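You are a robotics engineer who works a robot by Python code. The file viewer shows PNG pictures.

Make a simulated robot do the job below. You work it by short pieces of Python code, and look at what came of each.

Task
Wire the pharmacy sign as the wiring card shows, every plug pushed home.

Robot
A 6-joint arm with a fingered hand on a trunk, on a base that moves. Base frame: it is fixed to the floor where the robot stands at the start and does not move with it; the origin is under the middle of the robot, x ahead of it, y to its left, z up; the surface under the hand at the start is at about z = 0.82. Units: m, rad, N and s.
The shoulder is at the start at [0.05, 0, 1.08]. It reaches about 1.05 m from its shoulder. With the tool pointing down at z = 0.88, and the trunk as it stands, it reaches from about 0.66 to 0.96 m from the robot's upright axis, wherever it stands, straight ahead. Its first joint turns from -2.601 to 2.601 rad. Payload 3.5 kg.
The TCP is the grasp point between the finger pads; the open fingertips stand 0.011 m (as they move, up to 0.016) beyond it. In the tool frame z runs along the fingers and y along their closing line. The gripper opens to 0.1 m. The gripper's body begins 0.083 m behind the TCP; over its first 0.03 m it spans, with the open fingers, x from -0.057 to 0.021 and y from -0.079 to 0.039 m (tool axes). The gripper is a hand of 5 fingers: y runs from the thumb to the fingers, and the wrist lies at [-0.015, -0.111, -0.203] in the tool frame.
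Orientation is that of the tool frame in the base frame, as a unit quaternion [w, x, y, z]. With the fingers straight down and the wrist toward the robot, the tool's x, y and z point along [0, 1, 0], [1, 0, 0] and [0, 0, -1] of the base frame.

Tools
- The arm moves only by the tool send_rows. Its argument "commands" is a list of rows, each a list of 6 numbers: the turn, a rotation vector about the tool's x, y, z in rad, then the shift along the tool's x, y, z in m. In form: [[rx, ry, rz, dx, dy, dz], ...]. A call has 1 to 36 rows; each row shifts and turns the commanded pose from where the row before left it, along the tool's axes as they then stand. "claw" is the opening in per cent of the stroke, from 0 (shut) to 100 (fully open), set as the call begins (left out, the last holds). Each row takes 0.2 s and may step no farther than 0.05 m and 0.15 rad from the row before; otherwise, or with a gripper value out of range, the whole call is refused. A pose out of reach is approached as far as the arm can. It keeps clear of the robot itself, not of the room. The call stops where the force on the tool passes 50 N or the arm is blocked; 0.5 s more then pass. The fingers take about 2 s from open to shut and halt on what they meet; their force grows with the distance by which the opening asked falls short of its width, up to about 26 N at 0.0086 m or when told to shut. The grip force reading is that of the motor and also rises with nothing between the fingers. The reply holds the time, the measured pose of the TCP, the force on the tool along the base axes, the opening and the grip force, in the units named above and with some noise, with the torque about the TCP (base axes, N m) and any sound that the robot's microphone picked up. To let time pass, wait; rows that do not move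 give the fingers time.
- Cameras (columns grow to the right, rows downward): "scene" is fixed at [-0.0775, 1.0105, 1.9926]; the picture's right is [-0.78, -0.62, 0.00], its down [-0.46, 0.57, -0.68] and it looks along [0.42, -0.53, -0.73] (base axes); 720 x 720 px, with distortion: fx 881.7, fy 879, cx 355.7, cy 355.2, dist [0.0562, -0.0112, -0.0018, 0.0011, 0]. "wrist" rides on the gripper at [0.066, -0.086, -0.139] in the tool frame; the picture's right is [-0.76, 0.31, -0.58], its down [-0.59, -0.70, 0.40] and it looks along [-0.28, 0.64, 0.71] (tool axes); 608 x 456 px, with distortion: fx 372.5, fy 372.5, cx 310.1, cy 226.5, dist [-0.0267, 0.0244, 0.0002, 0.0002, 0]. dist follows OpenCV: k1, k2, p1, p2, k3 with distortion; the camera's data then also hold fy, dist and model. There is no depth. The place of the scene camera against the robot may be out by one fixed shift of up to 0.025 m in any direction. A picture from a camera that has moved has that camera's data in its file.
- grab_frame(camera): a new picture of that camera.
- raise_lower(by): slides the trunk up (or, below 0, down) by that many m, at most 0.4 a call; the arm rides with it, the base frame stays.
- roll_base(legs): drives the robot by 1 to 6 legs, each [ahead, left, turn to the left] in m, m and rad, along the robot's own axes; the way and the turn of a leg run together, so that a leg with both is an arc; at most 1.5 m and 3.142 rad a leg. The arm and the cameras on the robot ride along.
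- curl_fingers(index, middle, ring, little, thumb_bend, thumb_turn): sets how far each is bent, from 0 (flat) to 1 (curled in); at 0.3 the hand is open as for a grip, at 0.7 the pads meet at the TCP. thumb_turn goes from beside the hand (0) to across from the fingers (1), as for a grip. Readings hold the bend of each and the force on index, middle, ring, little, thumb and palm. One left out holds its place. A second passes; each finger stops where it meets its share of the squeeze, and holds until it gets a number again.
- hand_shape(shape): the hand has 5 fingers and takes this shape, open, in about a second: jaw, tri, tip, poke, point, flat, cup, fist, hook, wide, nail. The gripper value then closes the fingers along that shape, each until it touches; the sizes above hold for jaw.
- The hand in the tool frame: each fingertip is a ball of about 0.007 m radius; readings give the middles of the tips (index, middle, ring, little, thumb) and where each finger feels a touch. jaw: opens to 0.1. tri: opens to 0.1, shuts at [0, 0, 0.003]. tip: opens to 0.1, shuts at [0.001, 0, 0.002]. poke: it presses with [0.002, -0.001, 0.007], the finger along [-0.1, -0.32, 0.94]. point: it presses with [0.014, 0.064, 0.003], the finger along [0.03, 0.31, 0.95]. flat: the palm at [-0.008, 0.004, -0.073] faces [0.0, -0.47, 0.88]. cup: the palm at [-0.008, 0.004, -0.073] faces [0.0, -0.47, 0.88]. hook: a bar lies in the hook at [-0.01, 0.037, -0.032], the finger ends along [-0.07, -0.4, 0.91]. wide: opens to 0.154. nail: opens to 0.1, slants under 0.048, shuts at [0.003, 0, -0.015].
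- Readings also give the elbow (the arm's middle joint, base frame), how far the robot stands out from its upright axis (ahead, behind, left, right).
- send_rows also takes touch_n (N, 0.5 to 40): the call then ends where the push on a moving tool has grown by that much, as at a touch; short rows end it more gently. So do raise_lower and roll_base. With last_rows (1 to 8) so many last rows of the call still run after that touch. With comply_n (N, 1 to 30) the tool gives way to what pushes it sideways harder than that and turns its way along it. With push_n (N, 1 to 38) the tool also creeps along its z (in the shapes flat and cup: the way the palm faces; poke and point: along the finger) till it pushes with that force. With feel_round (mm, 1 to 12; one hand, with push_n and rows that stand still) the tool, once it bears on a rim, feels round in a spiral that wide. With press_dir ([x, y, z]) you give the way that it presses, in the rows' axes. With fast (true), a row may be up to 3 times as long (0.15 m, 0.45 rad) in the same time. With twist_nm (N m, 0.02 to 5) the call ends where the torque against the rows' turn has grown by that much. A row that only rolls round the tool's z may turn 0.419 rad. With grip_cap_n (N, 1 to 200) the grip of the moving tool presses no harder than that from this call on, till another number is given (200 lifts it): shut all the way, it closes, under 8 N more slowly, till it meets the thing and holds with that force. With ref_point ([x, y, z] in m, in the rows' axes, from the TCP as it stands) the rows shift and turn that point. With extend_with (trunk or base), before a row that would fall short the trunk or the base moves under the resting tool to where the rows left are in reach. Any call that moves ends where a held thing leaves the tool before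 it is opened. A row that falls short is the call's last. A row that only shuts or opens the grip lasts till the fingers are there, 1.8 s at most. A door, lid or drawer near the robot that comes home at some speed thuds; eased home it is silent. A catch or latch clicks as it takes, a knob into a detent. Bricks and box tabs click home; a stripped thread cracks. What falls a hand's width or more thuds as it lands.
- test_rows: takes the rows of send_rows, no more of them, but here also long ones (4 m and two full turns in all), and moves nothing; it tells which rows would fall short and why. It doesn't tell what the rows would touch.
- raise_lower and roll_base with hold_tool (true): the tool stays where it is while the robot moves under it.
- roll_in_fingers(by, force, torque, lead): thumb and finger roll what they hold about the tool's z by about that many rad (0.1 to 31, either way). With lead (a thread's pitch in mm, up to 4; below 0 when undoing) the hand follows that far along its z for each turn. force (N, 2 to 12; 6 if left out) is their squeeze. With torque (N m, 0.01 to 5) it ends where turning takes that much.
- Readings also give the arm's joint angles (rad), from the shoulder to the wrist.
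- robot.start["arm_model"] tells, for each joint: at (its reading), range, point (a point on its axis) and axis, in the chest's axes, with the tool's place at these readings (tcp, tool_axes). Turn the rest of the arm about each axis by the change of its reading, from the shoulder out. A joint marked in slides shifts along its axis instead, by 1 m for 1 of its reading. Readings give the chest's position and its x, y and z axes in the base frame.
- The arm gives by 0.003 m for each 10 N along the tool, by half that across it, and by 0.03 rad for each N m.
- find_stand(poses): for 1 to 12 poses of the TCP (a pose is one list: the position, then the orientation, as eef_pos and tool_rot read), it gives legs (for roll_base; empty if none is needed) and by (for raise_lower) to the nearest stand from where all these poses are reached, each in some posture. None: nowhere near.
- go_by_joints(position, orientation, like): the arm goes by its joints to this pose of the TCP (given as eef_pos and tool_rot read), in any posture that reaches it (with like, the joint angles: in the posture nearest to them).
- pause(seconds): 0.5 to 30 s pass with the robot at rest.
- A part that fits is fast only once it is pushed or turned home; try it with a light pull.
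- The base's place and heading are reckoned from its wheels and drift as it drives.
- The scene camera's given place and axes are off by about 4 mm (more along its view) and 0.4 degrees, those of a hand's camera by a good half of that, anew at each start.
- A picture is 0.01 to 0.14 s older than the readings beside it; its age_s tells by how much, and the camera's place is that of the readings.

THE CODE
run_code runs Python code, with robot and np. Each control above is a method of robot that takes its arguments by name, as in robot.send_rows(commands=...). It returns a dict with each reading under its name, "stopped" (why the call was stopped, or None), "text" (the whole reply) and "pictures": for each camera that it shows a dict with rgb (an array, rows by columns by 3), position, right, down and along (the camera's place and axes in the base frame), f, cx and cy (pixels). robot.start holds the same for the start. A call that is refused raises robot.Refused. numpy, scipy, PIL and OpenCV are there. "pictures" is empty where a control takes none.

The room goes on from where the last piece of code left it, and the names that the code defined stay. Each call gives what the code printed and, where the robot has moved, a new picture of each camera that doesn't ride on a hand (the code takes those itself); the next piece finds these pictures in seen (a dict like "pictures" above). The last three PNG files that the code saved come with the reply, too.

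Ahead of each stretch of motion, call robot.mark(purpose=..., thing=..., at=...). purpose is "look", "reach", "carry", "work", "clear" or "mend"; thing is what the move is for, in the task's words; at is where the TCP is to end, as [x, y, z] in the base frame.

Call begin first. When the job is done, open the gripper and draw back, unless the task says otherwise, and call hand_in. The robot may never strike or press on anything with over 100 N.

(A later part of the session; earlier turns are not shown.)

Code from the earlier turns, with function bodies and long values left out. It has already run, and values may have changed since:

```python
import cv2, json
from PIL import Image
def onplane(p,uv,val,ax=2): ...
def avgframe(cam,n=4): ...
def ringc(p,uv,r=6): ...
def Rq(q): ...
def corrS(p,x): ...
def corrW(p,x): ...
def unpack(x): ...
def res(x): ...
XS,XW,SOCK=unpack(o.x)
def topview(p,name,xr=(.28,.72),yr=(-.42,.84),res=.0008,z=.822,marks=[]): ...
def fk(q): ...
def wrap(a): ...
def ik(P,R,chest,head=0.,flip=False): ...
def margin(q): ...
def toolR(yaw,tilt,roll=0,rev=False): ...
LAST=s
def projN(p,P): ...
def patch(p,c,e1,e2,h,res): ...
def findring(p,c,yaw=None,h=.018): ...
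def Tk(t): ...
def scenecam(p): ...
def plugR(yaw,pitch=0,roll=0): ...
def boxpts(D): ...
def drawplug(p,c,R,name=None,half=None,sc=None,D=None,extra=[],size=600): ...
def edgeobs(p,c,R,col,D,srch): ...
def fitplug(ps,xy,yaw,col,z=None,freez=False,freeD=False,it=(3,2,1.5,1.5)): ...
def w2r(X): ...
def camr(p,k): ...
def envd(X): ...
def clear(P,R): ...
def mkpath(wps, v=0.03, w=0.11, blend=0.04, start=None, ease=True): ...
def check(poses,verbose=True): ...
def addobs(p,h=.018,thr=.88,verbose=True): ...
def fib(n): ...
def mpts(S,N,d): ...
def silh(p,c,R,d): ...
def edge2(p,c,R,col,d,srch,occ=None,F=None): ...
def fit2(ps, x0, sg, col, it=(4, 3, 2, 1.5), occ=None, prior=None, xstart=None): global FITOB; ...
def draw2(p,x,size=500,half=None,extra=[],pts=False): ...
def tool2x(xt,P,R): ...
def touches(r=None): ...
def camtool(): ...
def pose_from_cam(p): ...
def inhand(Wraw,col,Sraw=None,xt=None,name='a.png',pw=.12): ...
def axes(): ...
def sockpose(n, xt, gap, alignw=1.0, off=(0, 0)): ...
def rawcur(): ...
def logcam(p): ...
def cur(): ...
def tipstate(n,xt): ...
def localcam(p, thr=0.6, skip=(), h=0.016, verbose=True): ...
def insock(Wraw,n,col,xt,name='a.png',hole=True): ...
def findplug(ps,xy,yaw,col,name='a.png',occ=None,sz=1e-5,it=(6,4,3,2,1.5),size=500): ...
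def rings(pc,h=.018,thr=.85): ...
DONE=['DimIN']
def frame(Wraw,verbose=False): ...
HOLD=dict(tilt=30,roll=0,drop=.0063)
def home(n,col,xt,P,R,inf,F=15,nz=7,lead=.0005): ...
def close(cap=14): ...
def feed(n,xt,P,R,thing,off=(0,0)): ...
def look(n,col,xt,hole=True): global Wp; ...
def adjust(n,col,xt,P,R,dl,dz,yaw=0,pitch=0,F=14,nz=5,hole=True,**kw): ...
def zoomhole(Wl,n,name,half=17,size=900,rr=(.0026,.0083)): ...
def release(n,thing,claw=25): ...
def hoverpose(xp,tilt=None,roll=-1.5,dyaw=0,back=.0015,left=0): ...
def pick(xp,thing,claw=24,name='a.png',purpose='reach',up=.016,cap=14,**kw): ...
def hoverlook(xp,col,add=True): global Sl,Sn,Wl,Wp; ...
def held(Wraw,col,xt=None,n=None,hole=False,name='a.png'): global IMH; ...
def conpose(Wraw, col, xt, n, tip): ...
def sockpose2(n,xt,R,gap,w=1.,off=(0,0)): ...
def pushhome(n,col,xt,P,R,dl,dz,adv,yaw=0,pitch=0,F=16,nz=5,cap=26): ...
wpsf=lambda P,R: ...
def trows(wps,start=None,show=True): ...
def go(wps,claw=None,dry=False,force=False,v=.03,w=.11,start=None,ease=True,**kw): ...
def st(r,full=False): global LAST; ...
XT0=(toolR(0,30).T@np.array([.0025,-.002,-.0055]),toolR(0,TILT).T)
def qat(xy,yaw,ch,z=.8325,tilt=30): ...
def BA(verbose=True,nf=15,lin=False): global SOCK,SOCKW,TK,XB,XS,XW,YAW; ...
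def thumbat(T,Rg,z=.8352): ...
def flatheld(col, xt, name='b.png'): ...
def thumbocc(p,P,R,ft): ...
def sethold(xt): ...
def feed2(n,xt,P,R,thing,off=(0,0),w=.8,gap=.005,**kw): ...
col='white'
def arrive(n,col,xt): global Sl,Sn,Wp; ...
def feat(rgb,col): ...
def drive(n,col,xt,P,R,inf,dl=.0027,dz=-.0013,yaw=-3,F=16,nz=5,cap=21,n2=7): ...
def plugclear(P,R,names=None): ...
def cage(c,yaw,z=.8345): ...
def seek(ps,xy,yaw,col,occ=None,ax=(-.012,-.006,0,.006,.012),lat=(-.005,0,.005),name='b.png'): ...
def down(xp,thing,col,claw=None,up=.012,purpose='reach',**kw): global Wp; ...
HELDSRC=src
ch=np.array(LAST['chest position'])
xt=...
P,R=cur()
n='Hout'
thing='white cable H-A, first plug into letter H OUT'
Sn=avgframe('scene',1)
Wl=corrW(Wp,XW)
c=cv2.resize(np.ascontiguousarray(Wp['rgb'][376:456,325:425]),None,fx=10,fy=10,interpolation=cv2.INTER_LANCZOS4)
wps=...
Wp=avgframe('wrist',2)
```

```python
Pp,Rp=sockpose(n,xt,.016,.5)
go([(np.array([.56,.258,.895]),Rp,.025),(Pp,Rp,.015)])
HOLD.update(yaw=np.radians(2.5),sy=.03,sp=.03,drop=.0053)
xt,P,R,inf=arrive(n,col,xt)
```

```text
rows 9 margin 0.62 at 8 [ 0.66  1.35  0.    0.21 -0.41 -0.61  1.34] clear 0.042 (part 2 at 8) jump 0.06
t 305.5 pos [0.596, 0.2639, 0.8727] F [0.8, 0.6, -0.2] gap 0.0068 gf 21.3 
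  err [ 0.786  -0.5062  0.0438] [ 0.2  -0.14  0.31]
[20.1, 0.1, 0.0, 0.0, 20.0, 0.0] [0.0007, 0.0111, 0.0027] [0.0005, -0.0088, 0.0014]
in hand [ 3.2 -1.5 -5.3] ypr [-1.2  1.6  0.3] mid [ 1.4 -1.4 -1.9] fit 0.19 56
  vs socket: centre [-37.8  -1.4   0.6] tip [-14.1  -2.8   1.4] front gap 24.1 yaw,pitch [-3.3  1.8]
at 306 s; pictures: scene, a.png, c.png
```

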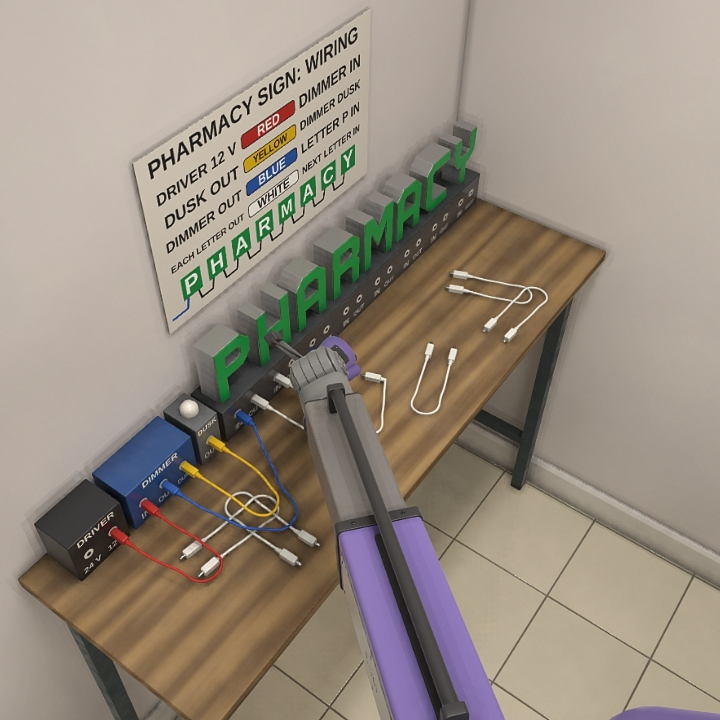

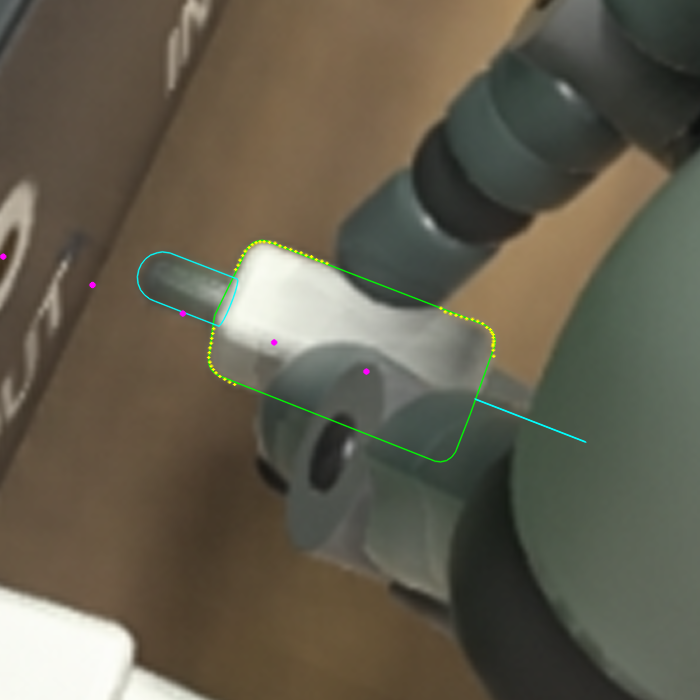

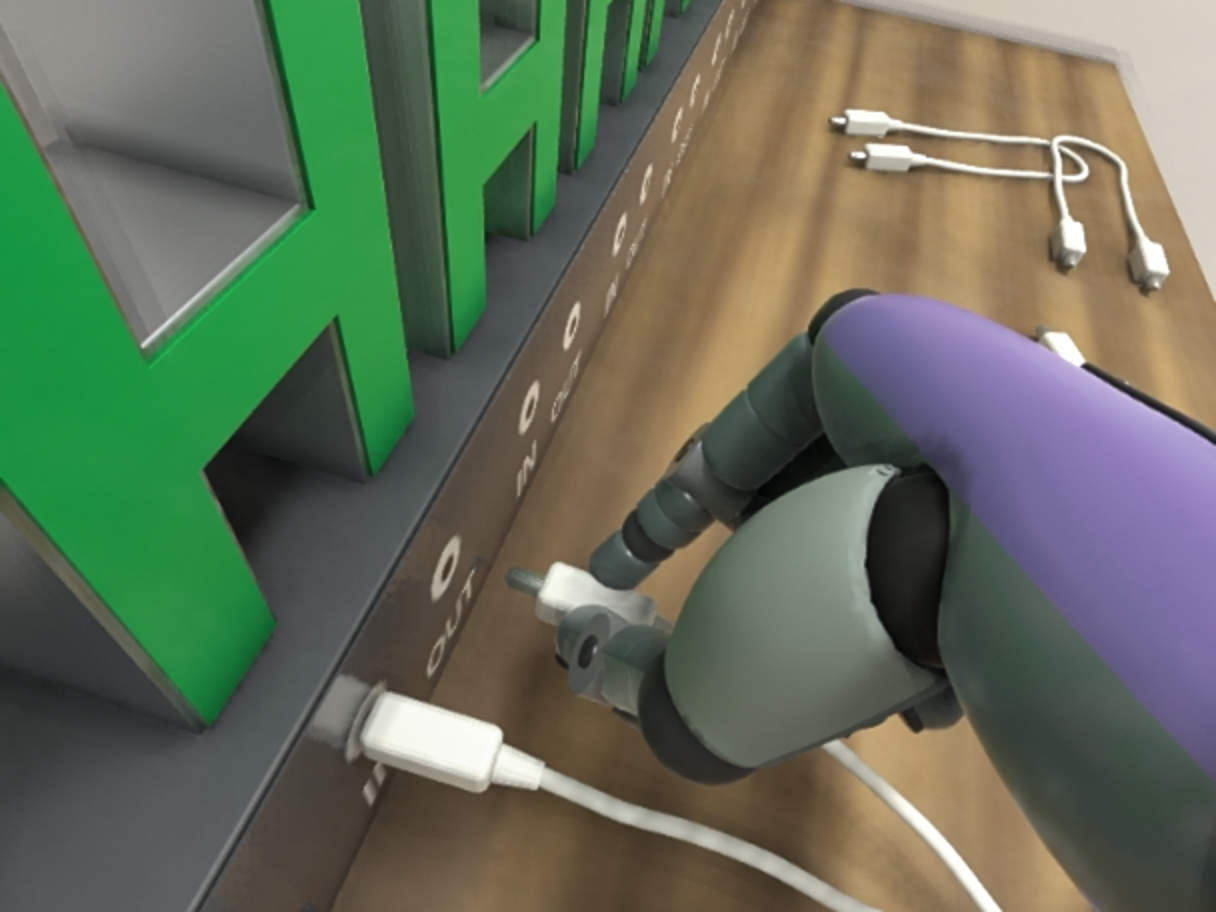

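```python
HOLD.update(yaw=np.radians(-1),sy=.02,sp=.03)
xt,P,R,inf=held(Wp,col,xt,n,name=None)
feed2(n,xt,P,R,thing,w=1.,off=(0,-.0005))
xt,P,R,inf=look(n,col,xt,False)
```

```text
in hand [ 3.2 -1.5 -5.3] ypr [-1.8  0.7  1.2] mid [ 1.4 -1.4 -1.9] fit 0.17 56
  vs socket: centre [-37.8  -1.4   0.6] tip [-14.1  -3.    1. ] front gap 24.1 yaw,pitch [-4.   0.9]
rows 10 margin 0.53 at 9 [ 0.65  1.36  0.    0.23 -0.34 -0.61  1.22] clear 0.025 (part 2 at 9) jump 0.04
t 308.0 pos [0.6134, 0.2649, 0.8711] F [-1.4, -0.4, 0.3] gap 0.0064 gf 20.8 STOP stopped in row 10: the force on the tool changed by as much as
  err [-4.5088 -0.9273  0.5149] [ 0.26 -0.21 -0.37]
[19.7, 0.0, 0.1, 0.0, 19.7, 0.0] [0.0007, 0.0111, 0.0027] [-0.0003, -0.0086, 0.0023]
in hand [ 2.7 -1.4 -5.3] ypr [-1.6 -0.1  0. ] mid [ 1.5 -1.1 -2. ] fit 0.18 56
  vs socket: centre [-21.6  -0.4  -0.3] tip [ 2.1 -0.4 -0.6] front gap 7.9 yaw,pitch [-0.2 -0.7]
at 308 s; pictures: scene, a.png
```

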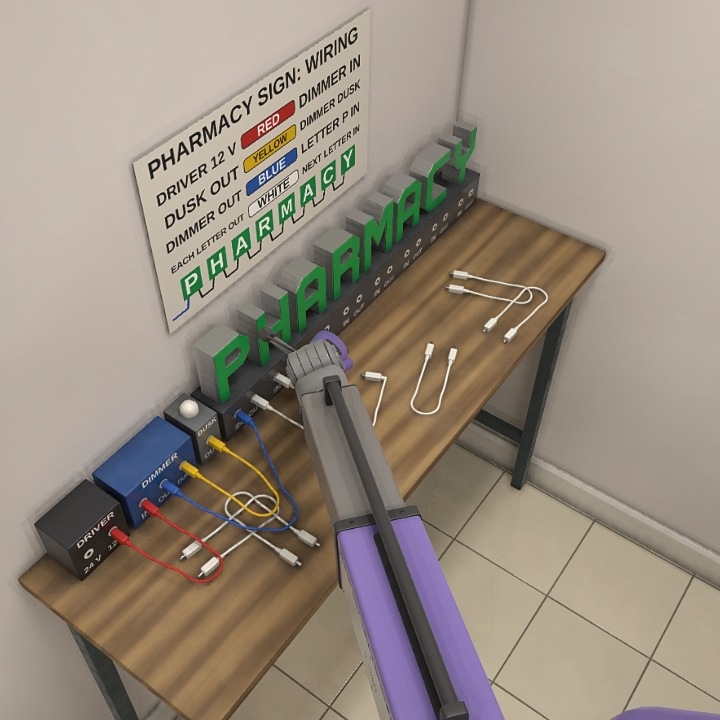

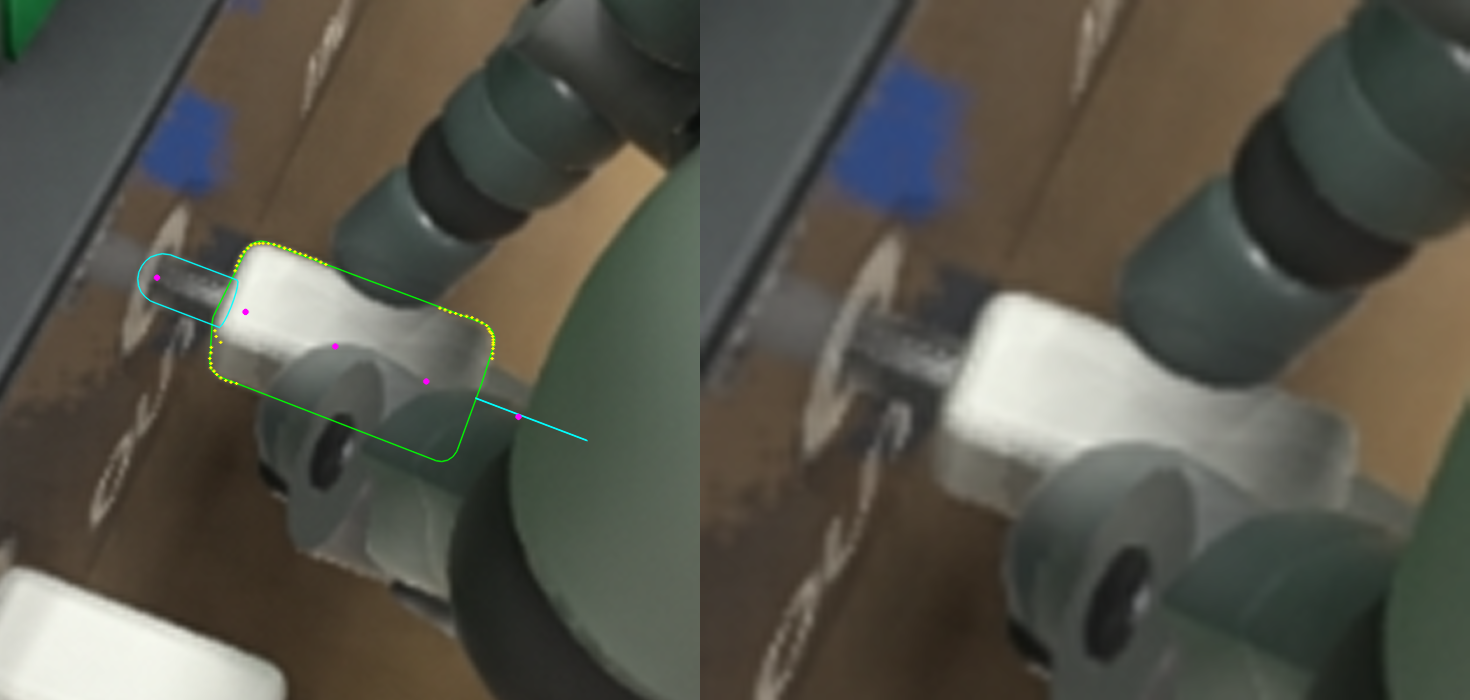

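```python
HELDSRC=HELDSRC.replace("occ=[thumbocc(Wl,P,R,ft)]","occ=[(lambda o:(lambda q:o(q) or (hole and (onplane(Wl,q,SOCK[n][2])-SOCK[n])@d>-.004)))(thumbocc(Wl,P,R,ft))]")
exec(HELDSRC)
snap,xt,P,R,inf=drive(n,col,xt,P,R,inf,dl=.0022,yaw=-2.5);print(snap)
```

```text
t 311.0 pos [0.6232, 0.2675, 0.8712] F [-14.2, -1.6, 3.7] gap 0.0068 gf 21.4 
    mean force: [-12.3, -1.99, 3.89] | heard: snap
[20.9, 0.0, 0.1, 0.1, 19.4, 0.0] [0.0016, 0.0122, 0.0032] [-0.0015, -0.0078, 0.002]
in hand [ 0.9 -2.1 -5.3] ypr [1.4 1.3 1.4] mid [ 0.9 -1.5 -1.9] fit 0.16 25
  vs socket: centre [-12.9  -0.3   0. ] tip [10.8 -0.1  0.2] front gap -0.8 yaw,pitch [0.4 0.3]
True
at 311 s; pictures: scene, a.png
```

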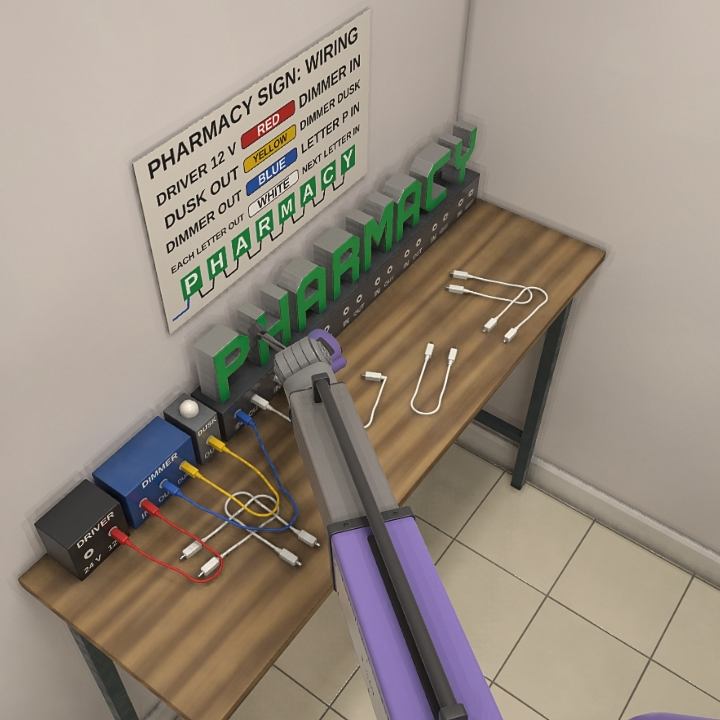

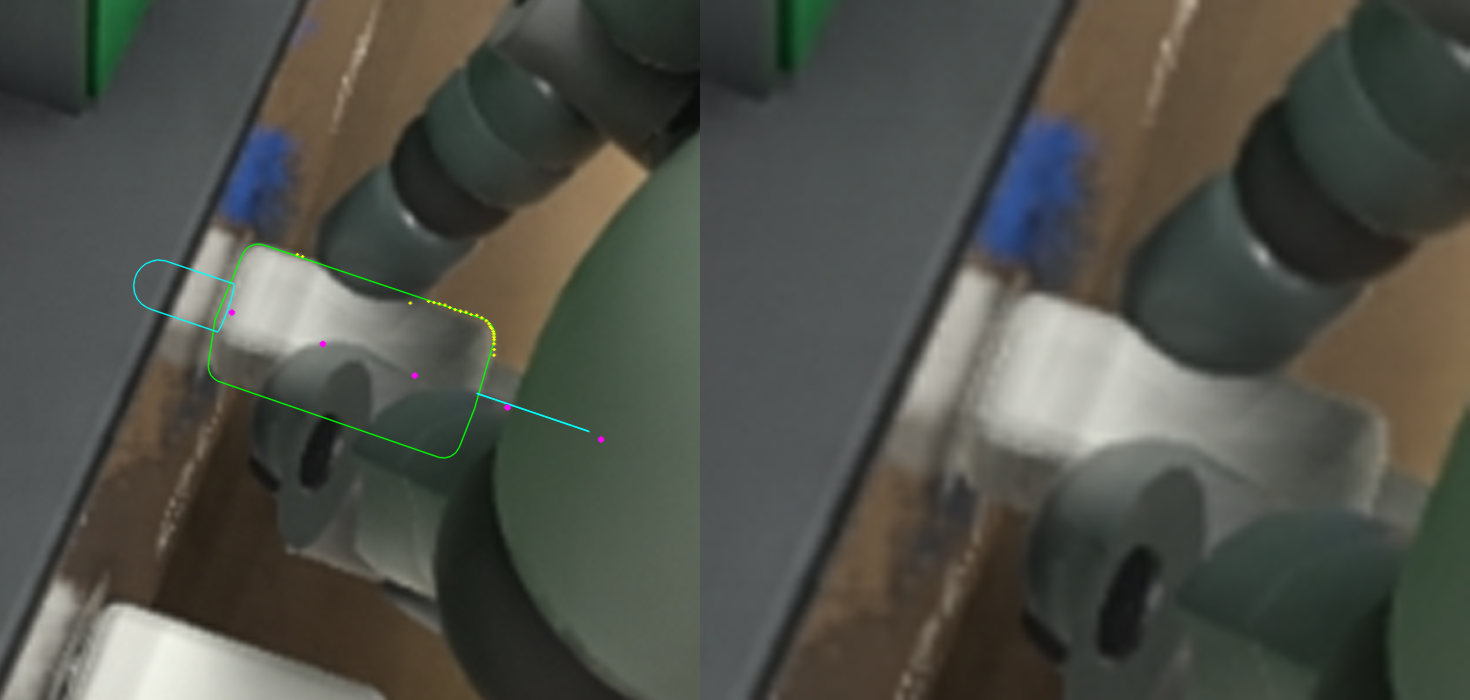

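```python
def release(n,thing,claw=23,right=.004):
    d,l,Z=axes();P,R=cur();F=np.array(LAST['ft_force']);back=float(np.clip(-F@d*.0004,.003,.006))
    robot.mark(purpose='clear',thing=thing,at=(P+[-.02,0,.035]).tolist())
    s=R.T@l*-right/3
    st(robot.send_rows(commands=[[0,0,0,*(R.T@d*-back+s)],[0]*6,[0,0,0,*s],[0,0,0,*s]],claw=claw));DONE.append(n)
    ft=LAST['fingertips'];print(ft[0],ft[4],LAST['finger forces'])
    return cur()
Sn=avgframe('scene',6);Sl=scenecam(Sn)
a=onplane(Sl,(373,376),.826);print(a)
xq=seek([Sl],a[:2],45,'white',ax=(-.005,0,.005),lat=(-.004,0,.004))
topview(Sl,'a.png',xr=(.36,.68),yr=(-.02,.40),res=.0004)
Pt,Rg,Ph=hoverpose(xq);print(Pt,qat(Pt[:2],np.degrees(xq[3]),ch),qat(Ph[:2],np.degrees(xq[3]),ch,z=Ph[2]))
Pp,Rp=sockpose('A1in',XT0,-.012,0);print(Pp,qat(Pp[:2],0,ch,z=Pp[2]),qat(Pp[:2],-4,ch,z=Pp[2]))
```

```text
[0.5296 0.1754 0.826 ]
plug [0.5304 0.1752 0.8258] yaw 29.0 0.1 35
[0.5276 0.1731 0.8327] (array([ 0.93,  1.31,  0.  ,  0.26,  0.56, -0.64, -0.03]), np.float64(0.37)) (array([ 0.97,  1.35,  0.  ,  0.24,  0.57, -0.69, -0.05]), np.float64(0.45))
[0.6249 0.2086 0.8711] (array([ 0.69,  1.37,  0.  ,  0.27, -0.37, -0.62,  1.27]), np.float64(0.33)) (array([ 0.68,  1.37,  0.  ,  0.27, -0.45, -0.65,  1.4 ]), np.float64(0.32))
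at 311 s; pictures: b.png, a.png
```

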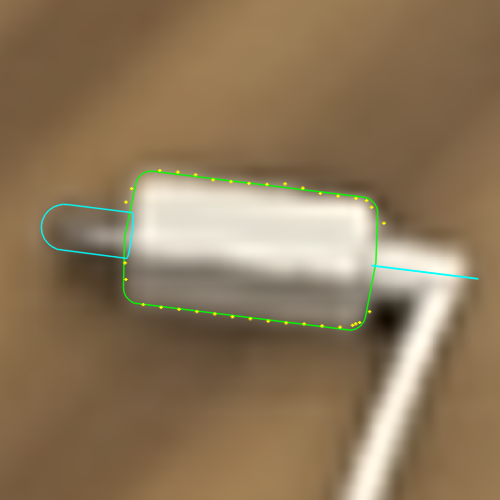

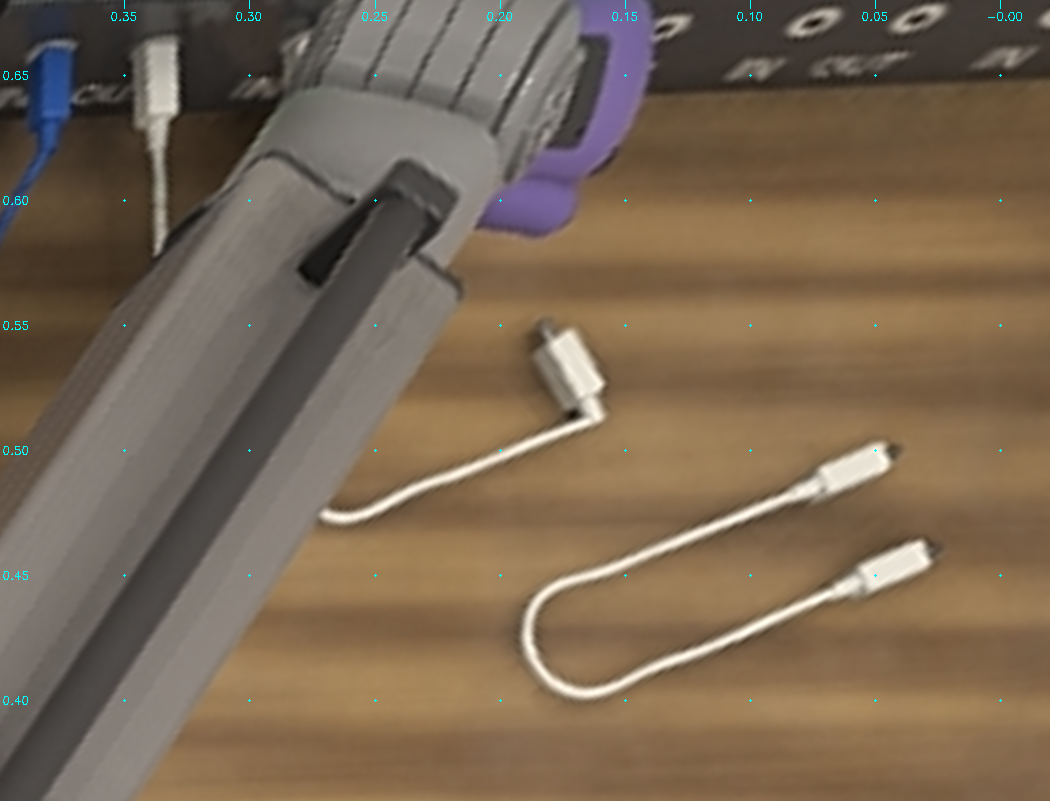

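```python
P,R=release('Hout',thing)
thing='second plug of white cable H-A'
wps=[(P+[-.022,-.002,.036],R,.02),(np.array([.535,.19,.895]),toolR(18,30)),(Ph,Rg,.02)]
robot.mark(purpose='reach',thing=thing,at=Pt.tolist())
go(wps,claw=27);print(LAST['fingertips'][0],LAST['fingertips'][4])
xp=hoverlook(xq,col)
```

```text
t 312.3 pos [0.6257, 0.266, 0.8691] F [0.5, -0.3, -0.2] gap 0.027 gf 0.0 
[0.0003, 0.0189, 0.004] [0.0001, -0.0207, 0.002] [0.1, 0.1, 0.0, 0.0, 0.0, 0.1]
rows 11 margin 0.47 at 10 [ 0.97  1.35  0.    0.24  0.59 -0.66 -0.08] clear 0.017 (part 2 at 0) jump 0.25
t 315.0 pos [0.4988, 0.1629, 0.8636] F [0.2, -0.1, -0.5] gap 0.0303 gf 0.1 
  err [-1.9863 -1.1151  0.8627] [-0.02 -0.42 -0.31]
[0.0003, 0.0203, 0.0039] [0.0009, -0.0211, 0.0021]
plug [0.5306 0.1749 0.8258] yaw 29.0 0.19 110
at 315 s; pictures: scene, c.png, a.png
```

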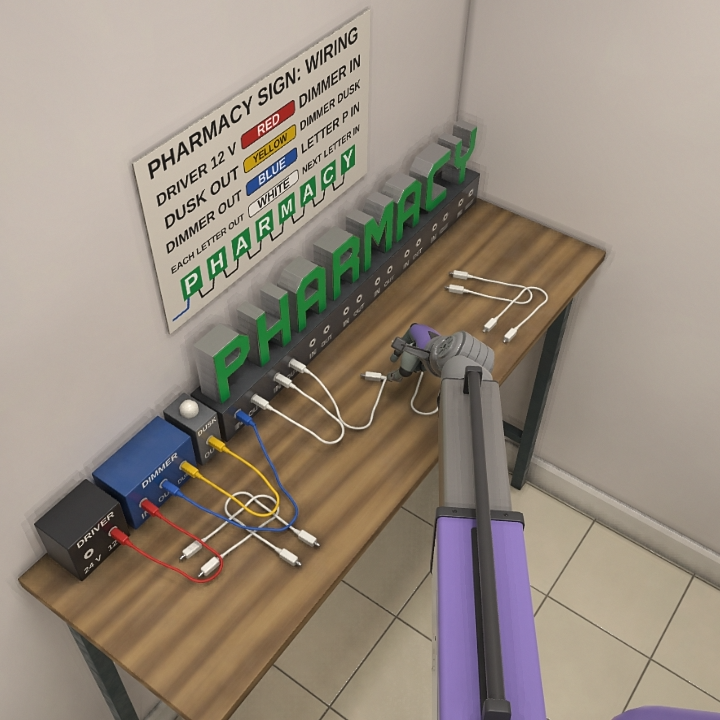

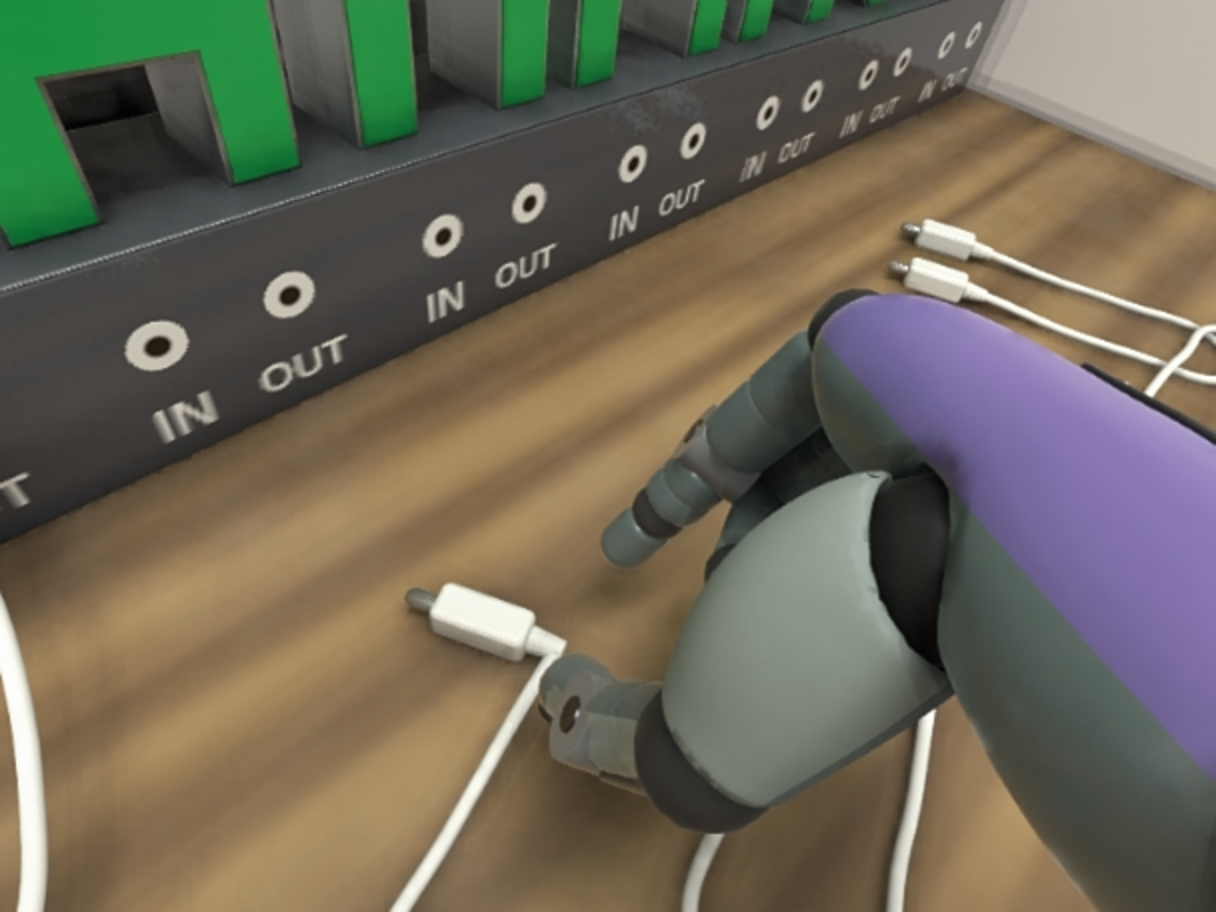

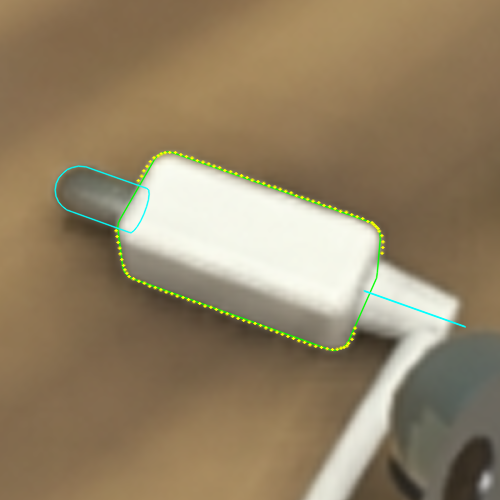

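```python
def goodgrip():
    ft=LAST['fingertips'];f=LAST['finger forces'];return min(f[0],f[4])>7 and .009<ft[0][1]<.0155
def holdprior(xt):
    Rh=toolR(0,30,0);y=(Rh@xt[1])[1,0];HOLD.update(yaw=(y+np.radians(-1.5))/2,sy=.035,sp=.022,drop=float(np.clip(-(Rh@xt[0])[2],.0048,.006)))
ok,xq=down(xp,thing,col,up=.014,back=.0015,left=.0008)
if ok:
    ok=close(21);xt=flatheld(col,XT0,None);holdprior(xt)
    if goodgrip():
        n='A1in';thing='second plug of white cable H-A, into first letter A IN'
        Pp,Rp=sockpose(n,xt,.015,.3);P,R=cur()
        robot.mark(purpose='carry',thing=thing,at=Pp.tolist())
        go([(P+[.003,.002,.024],toolR(24,30,-1),.012),(Pp+[-.018,-.004,.002],Rp,.022),(Pp,Rp,.015)])
        xt,P,R,inf=arrive(n,col,xt)
```

```text
rows 13 margin 0.39 at 12 [ 0.93  1.3   0.    0.25  0.59 -0.6  -0.06] clear 0.003 (part 7 at 12) jump 0.01
t 318.3 pos [0.5277, 0.174, 0.833] F [0.1, -0.1, 1.4] gap 0.0288 gf 0.1 STOP stopped in row 13: the force on the tool changed by as much as
  err [-0.207   1.4285  6.4446] [-0.2   0.07  0.3 ]
plug [0.5303 0.1755 0.8258] yaw 28.5 0.19 127
z 0.8332 hand off [-0.3  0.9  0.7] dyaw -0.5 [0.0, 0.1, 0.0, 0.0, 1.7, 0.0] [0.0003, 0.0203, 0.0039] [-0.0002, -0.0208, 0.0029]
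t 320.6 pos [0.5279, 0.1744, 0.8313] F [-0.4, 1.7, 2.3] gap 0.0107 gf 21.1 
[14.8, 0.0, 0.0, 0.0, 17.0, 0.0] [0.0054, 0.0124, 0.0031] [0.0007, -0.0087, 0.0018]
flat in hand [ 4.9 -1.9 -4.7] ypr [13.7  0.3 -0. ] z 0.8273 0.18 59
rows 10 margin 0.41 at 0 [ 0.93  1.31  0.    0.25  0.57 -0.61 -0.05] clear 0.010 (part 7 at 0) jump 0.29
t 323.0 pos [0.5982, 0.2018, 0.8689] F [-0.3, -0.8, -0.4] gap 0.0121 gf 9.7 
  err [ 1.0332  0.6387 -1.4998] [-0.11  0.34  0.06]
[7.2, 0.0, 0.0, 0.0, 7.0, 0.0] [0.0008, 0.0121, 0.0032] [0.0012, -0.0097, 0.0022]
in hand [ 3.5 -1.7 -4.7] ypr [2.5 0.9 0.1] mid [ 1.8 -2.  -1.7] fit 0.15 56
  vs socket: centre [-39.1  -4.1  -1.3] tip [-15.4  -4.8  -1.1] front gap 25.4 yaw,pitch [-1.6  0.5]
at 323 s; pictures: scene, b.png, a.png, c.png
```

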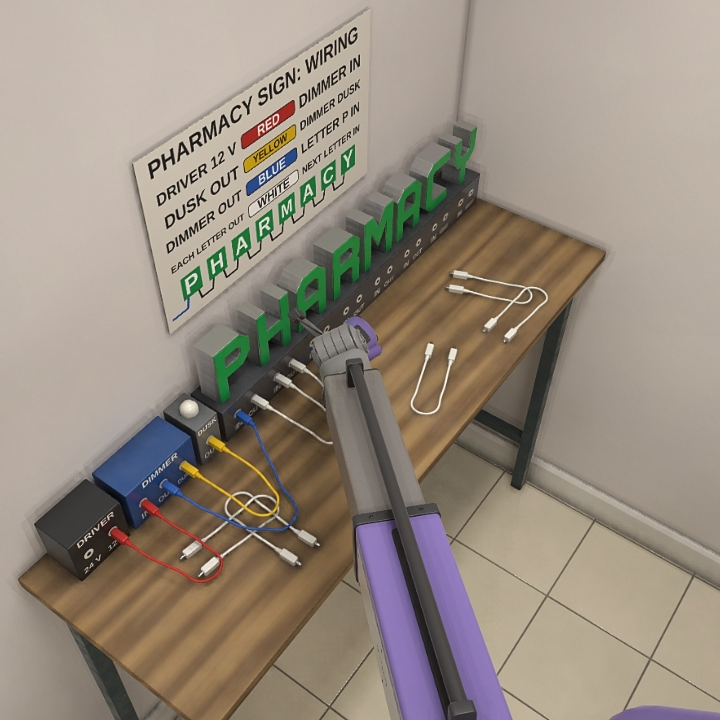

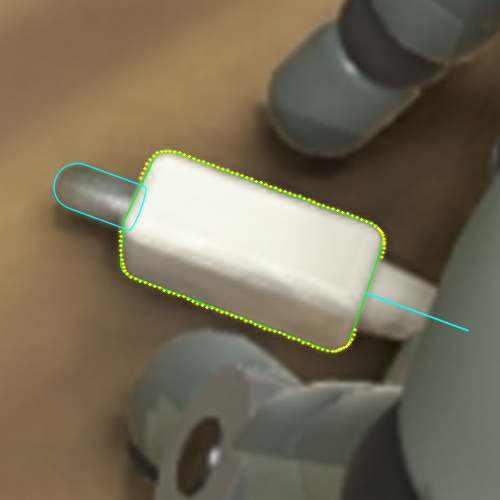

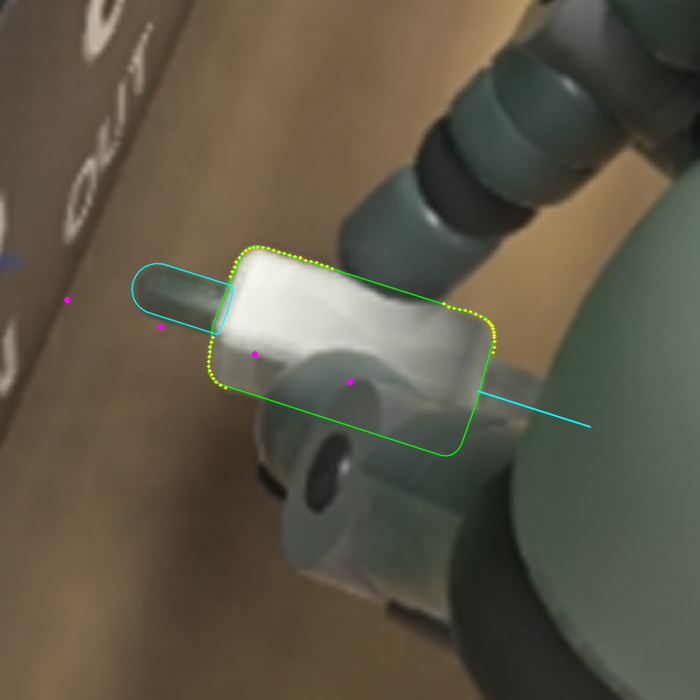

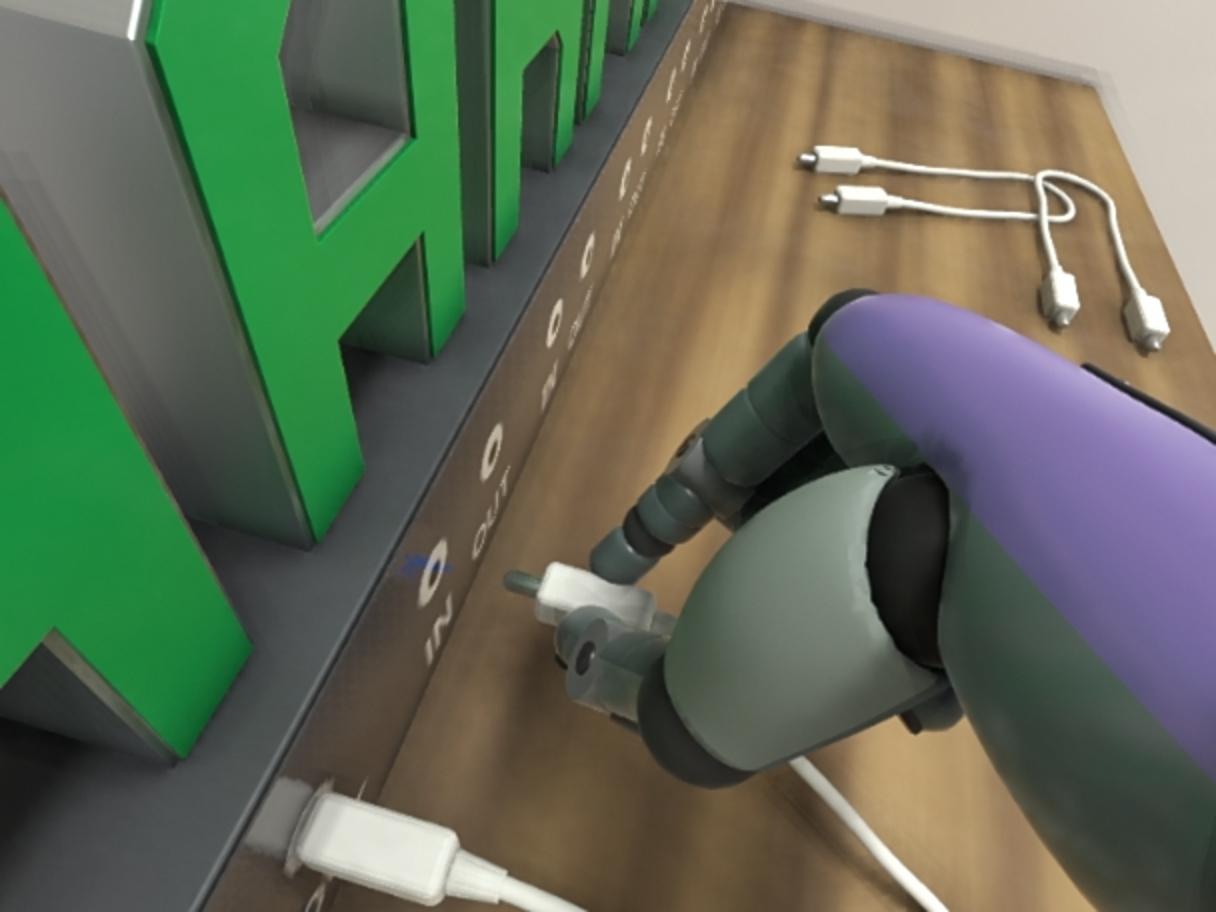

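```python
def entered(inf):
    t=inf['tip'];return t[0]>.0016 and abs(t[1])<.0013 and abs(t[2])<.0017 and abs(inf['yaw'])<.07 and abs(inf['pitch'])<.07
HOLD.update(yaw=np.radians(1),sy=.03)
xt,P,R,inf=held(Wp,col,xt,n,name=None)
feed2(n,xt,P,R,thing,w=1.,off=(0.0003,-.0005),grip_cap_n=21)
xt,P,R,inf=look(n,col,xt,False);Image.open('a.png').save('b.png')
if entered(inf):
    snap,xt,P,R,inf=drive(n,col,xt,P,R,inf,dl=.0027,yaw=-3);print(snap)
```

```text
in hand [ 3.5 -1.7 -4.7] ypr [1.8 0.1 1.3] mid [ 1.8 -2.  -1.7] fit 0.15 55
  vs socket: centre [-39.1  -4.1  -1.3] tip [-15.4  -5.1  -1.4] front gap 25.4 yaw,pitch [-2.3 -0.4]
rows 11 margin 0.35 at 10 [ 0.7   1.37  0.    0.26 -0.35 -0.61  1.25] clear 0.021 (part 2 at 10) jump 0.02
t 325.6 pos [0.6135, 0.2078, 0.87] F [-0.2, -0.7, 1.0] gap 0.0044 gf 13.5 STOP stopped in row 10: the force on the tool changed by as much as
  err [-5.4895 -0.8716  0.3323] [ 0.29  0.19 -0.27]
[12.9, 0.0, 0.1, 0.0, 12.8, 0.0] [0.0011, 0.0108, 0.0027] [0.0007, -0.0091, 0.0029]
in hand [ 3.5 -0.8 -4.9] ypr [-1.   0.2 -2.7] mid [ 2.1 -1.2 -2.1] fit 0.19 58
  vs socket: centre [-21.8   1.2   0.1] tip [ 1.9 -0.   0.1] front gap 8.1 yaw,pitch [-3.1 -0.1]
t 328.6 pos [0.6251, 0.2093, 0.8711] F [-15.0, -1.1, 4.0] gap 0.0069 gf 20.8 
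    mean force: [-13.25, -0.51, 3.51] | heard: snap
[20.4, 0.0, 0.0, 0.0, 21.0, 0.0] [0.0002, 0.0122, 0.0032] [-0.0011, -0.0085, 0.0017]
in hand [ 0.7 -2.3 -4.7] ypr [ 2.6 -3.6 -0.3] mid [ 1.3 -2.3 -1.9] fit 0.17 25
  vs socket: centre [-14.2   0.7   0.9] tip [ 9.4 -0.4 -0.8] front gap 0.5 yaw,pitch [-2.5 -4. ]
True
at 329 s; pictures: scene, b.png, a.png
```

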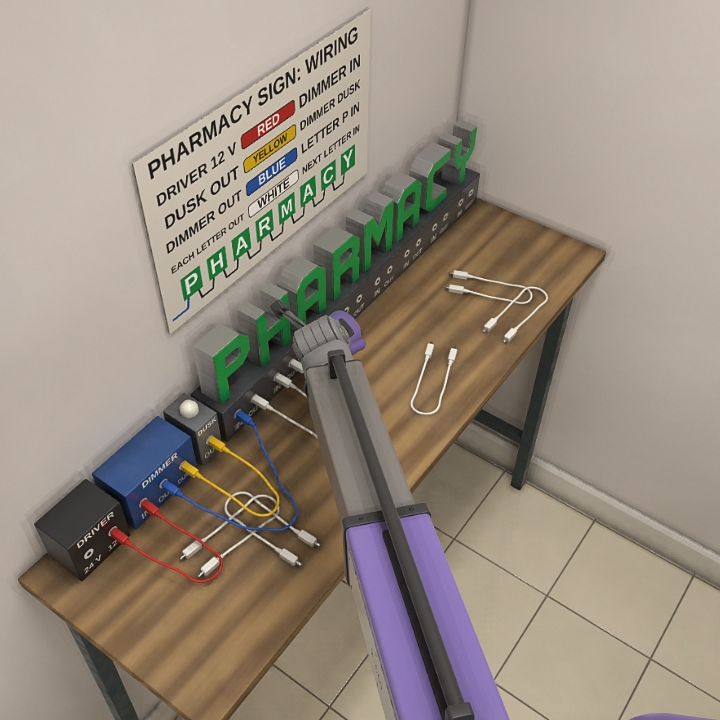

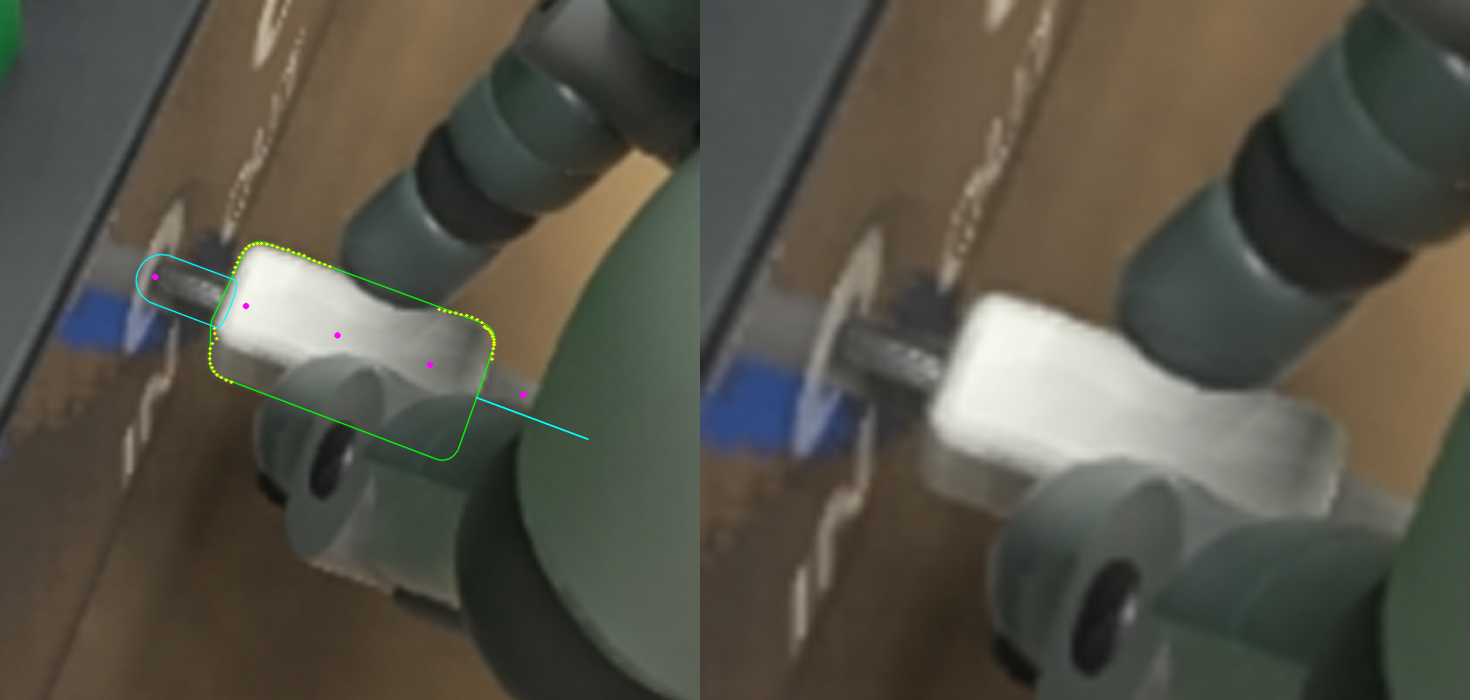

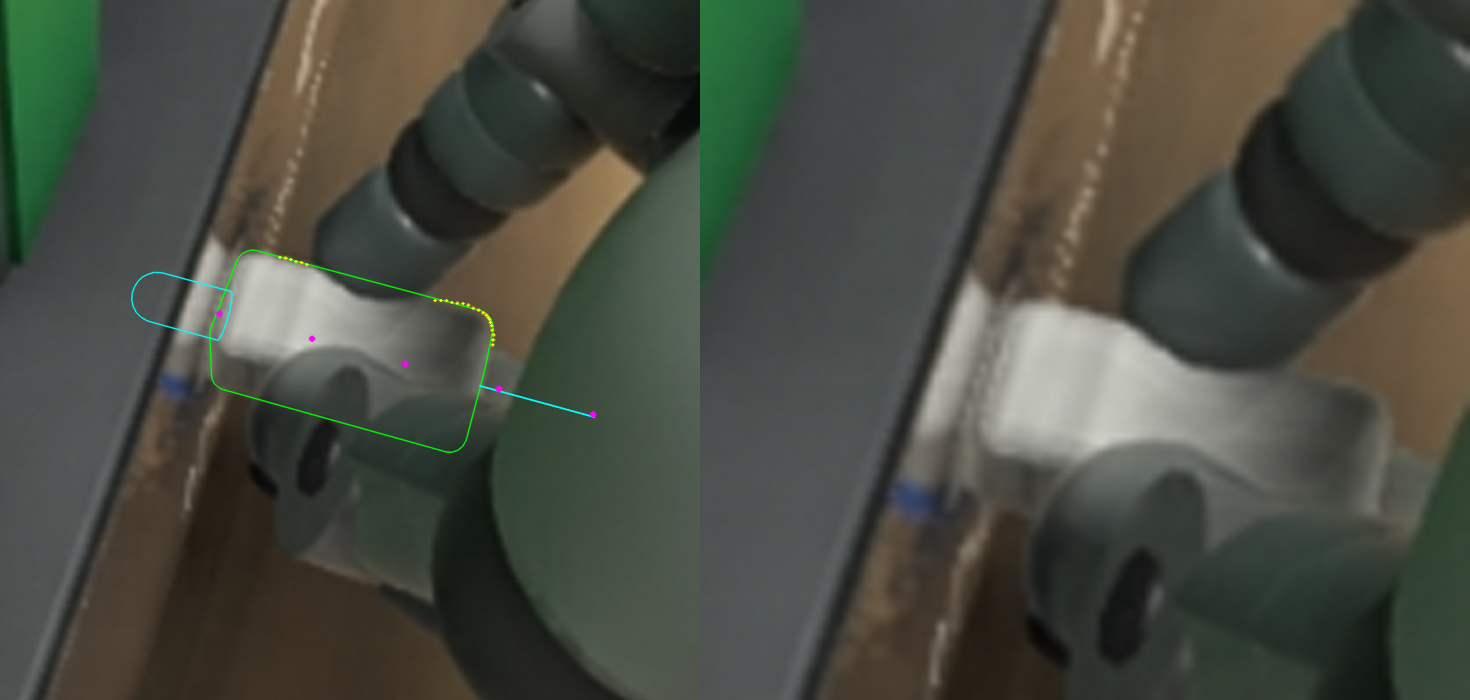

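```python
Sn=avgframe('scene',8);Sl=scenecam(Sn)
PL={}
for k,(xy,y) in dict(E1=((.494,.06),-66),E2=((.453,.042),-66),F1=((.442,-.06),90),F2=((.399,-.06),90),G1=((.547,-.10),24),G2=((.56,-.14),24),C1=((.41,.528),180),C2=((.41,.488),180),B1=((.533,.608),90),B2=((.493,.608),90)).items():
    PL[k]=seek([Sl],xy,y,'white',ax=(-.005,0,.005),lat=(-.004,0,.004),name=None)
topview(Sl,'a.png',xr=(.30,.70),yr=(-.40,.25),res=.0005)
need=[(PL['E1'][:2],-62,.833),(PL['E1'][:2]+[-.01,.03],-62,.862),(PL['F1'][:2],90,.833),(PL['F2'][:2],90,.833),(PL['F2'][:2]+[0,-.03],90,.862),(PL['G1'][:2],24,.833),(PL['C1'][:2],178,.833),(PL['C2'][:2],178,.833),(PL['B1'][:2],90,.833),(PL['B2'][:2],90,.833),((.63,.167),0,.87),((.645,-.28),0,.87),((.52,.07),30,.833),((.51,.06),30,.862),((.53,-.03),40,.833),((.62,.1),0,1.15),((.5,-.05),45,1.1)]
for bx in (-.10,-.14,-.18):
    for by in (.10,.15,.20):
        m=[qat(xy,y,[bx,by,ch[2]],z=z)[1] for xy,y,z in need];print(bx,by,min(m),np.array(m))
```

```text
plug [0.4899 0.0641 0.8258] yaw -66.7 0.09 29
plug [0.451  0.0484 0.8258] yaw -68.3 0.13 29
plug [ 0.44   -0.059   0.8258] yaw 89.6 0.12 29
plug [ 0.3978 -0.0592  0.8258] yaw 90.9 0.13 29
plug [ 0.5425 -0.0994  0.8258] yaw 24.1 0.07 29
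plug [ 0.559  -0.1382  0.8258] yaw 24.2 0.09 27
plug [0.4119 0.5316 0.8258] yaw 182.4 0.09 47
plug [0.4111 0.491  0.8258] yaw 183.3 0.07 45
plug [0.5313 0.6097 0.8258] yaw 82.8 0.07 48
plug [0.4911 0.6132 0.8258] yaw 86.2 0.14 48
-0.1 0.1 -0.27 [-0.05 -0.07  0.12 -0.04 -0.    0.11  0.59  0.56  0.61  0.6   0.66  0.68 -0.12 -0.23 -0.02  0.51 -0.27]
-0.1 0.15 -0.21 [ 0.01 -0.    0.26  0.11  0.17  0.19  0.55  0.52  0.6   0.52  0.59  0.66 -0.11 -0.21  0.05  0.47 -0.16]
-0.1 0.2 -0.17 [ 0.08  0.06  0.42  0.28  0.34  0.3   0.51  0.47  0.53  0.38  0.55  0.54 -0.08 -0.17  0.15  0.45 -0.04]
-0.14 0.1 -0.08 [-0.03 -0.05  0.27  0.11  0.14  0.29  0.49  0.53  0.63  0.61  0.67  0.59  0.06 -0.04  0.16  0.57 -0.08]
-0.14 0.15 -0.02 [ 0.03  0.02  0.41  0.25  0.3   0.36  0.53  0.49  0.61  0.6   0.67  0.49  0.07 -0.02  0.23  0.62  0.01]
-0.14 0.2 0.02 [0.09 0.08 0.56 0.41 0.47 0.46 0.48 0.45 0.6  0.54 0.67 0.37 0.1  0.02 0.32 0.62 0.13]
-0.18 0.1 -0.03 [-0.01 -0.03  0.43  0.26  0.3   0.47  0.31  0.4   0.54  0.63  0.63  0.41  0.25  0.15  0.34  0.58  0.11]
-0.18 0.15 0.03 [0.05 0.03 0.56 0.4  0.44 0.54 0.41 0.47 0.63 0.61 0.68 0.31 0.25 0.16 0.4  0.63 0.19]
-0.18 0.2 0.09 [0.1  0.09 0.6  0.55 0.61 0.59 0.46 0.42 0.62 0.6  0.68 0.2  0.29 0.2  0.49 0.64 0.3 ]
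at 329 s; pictures: a.png
```

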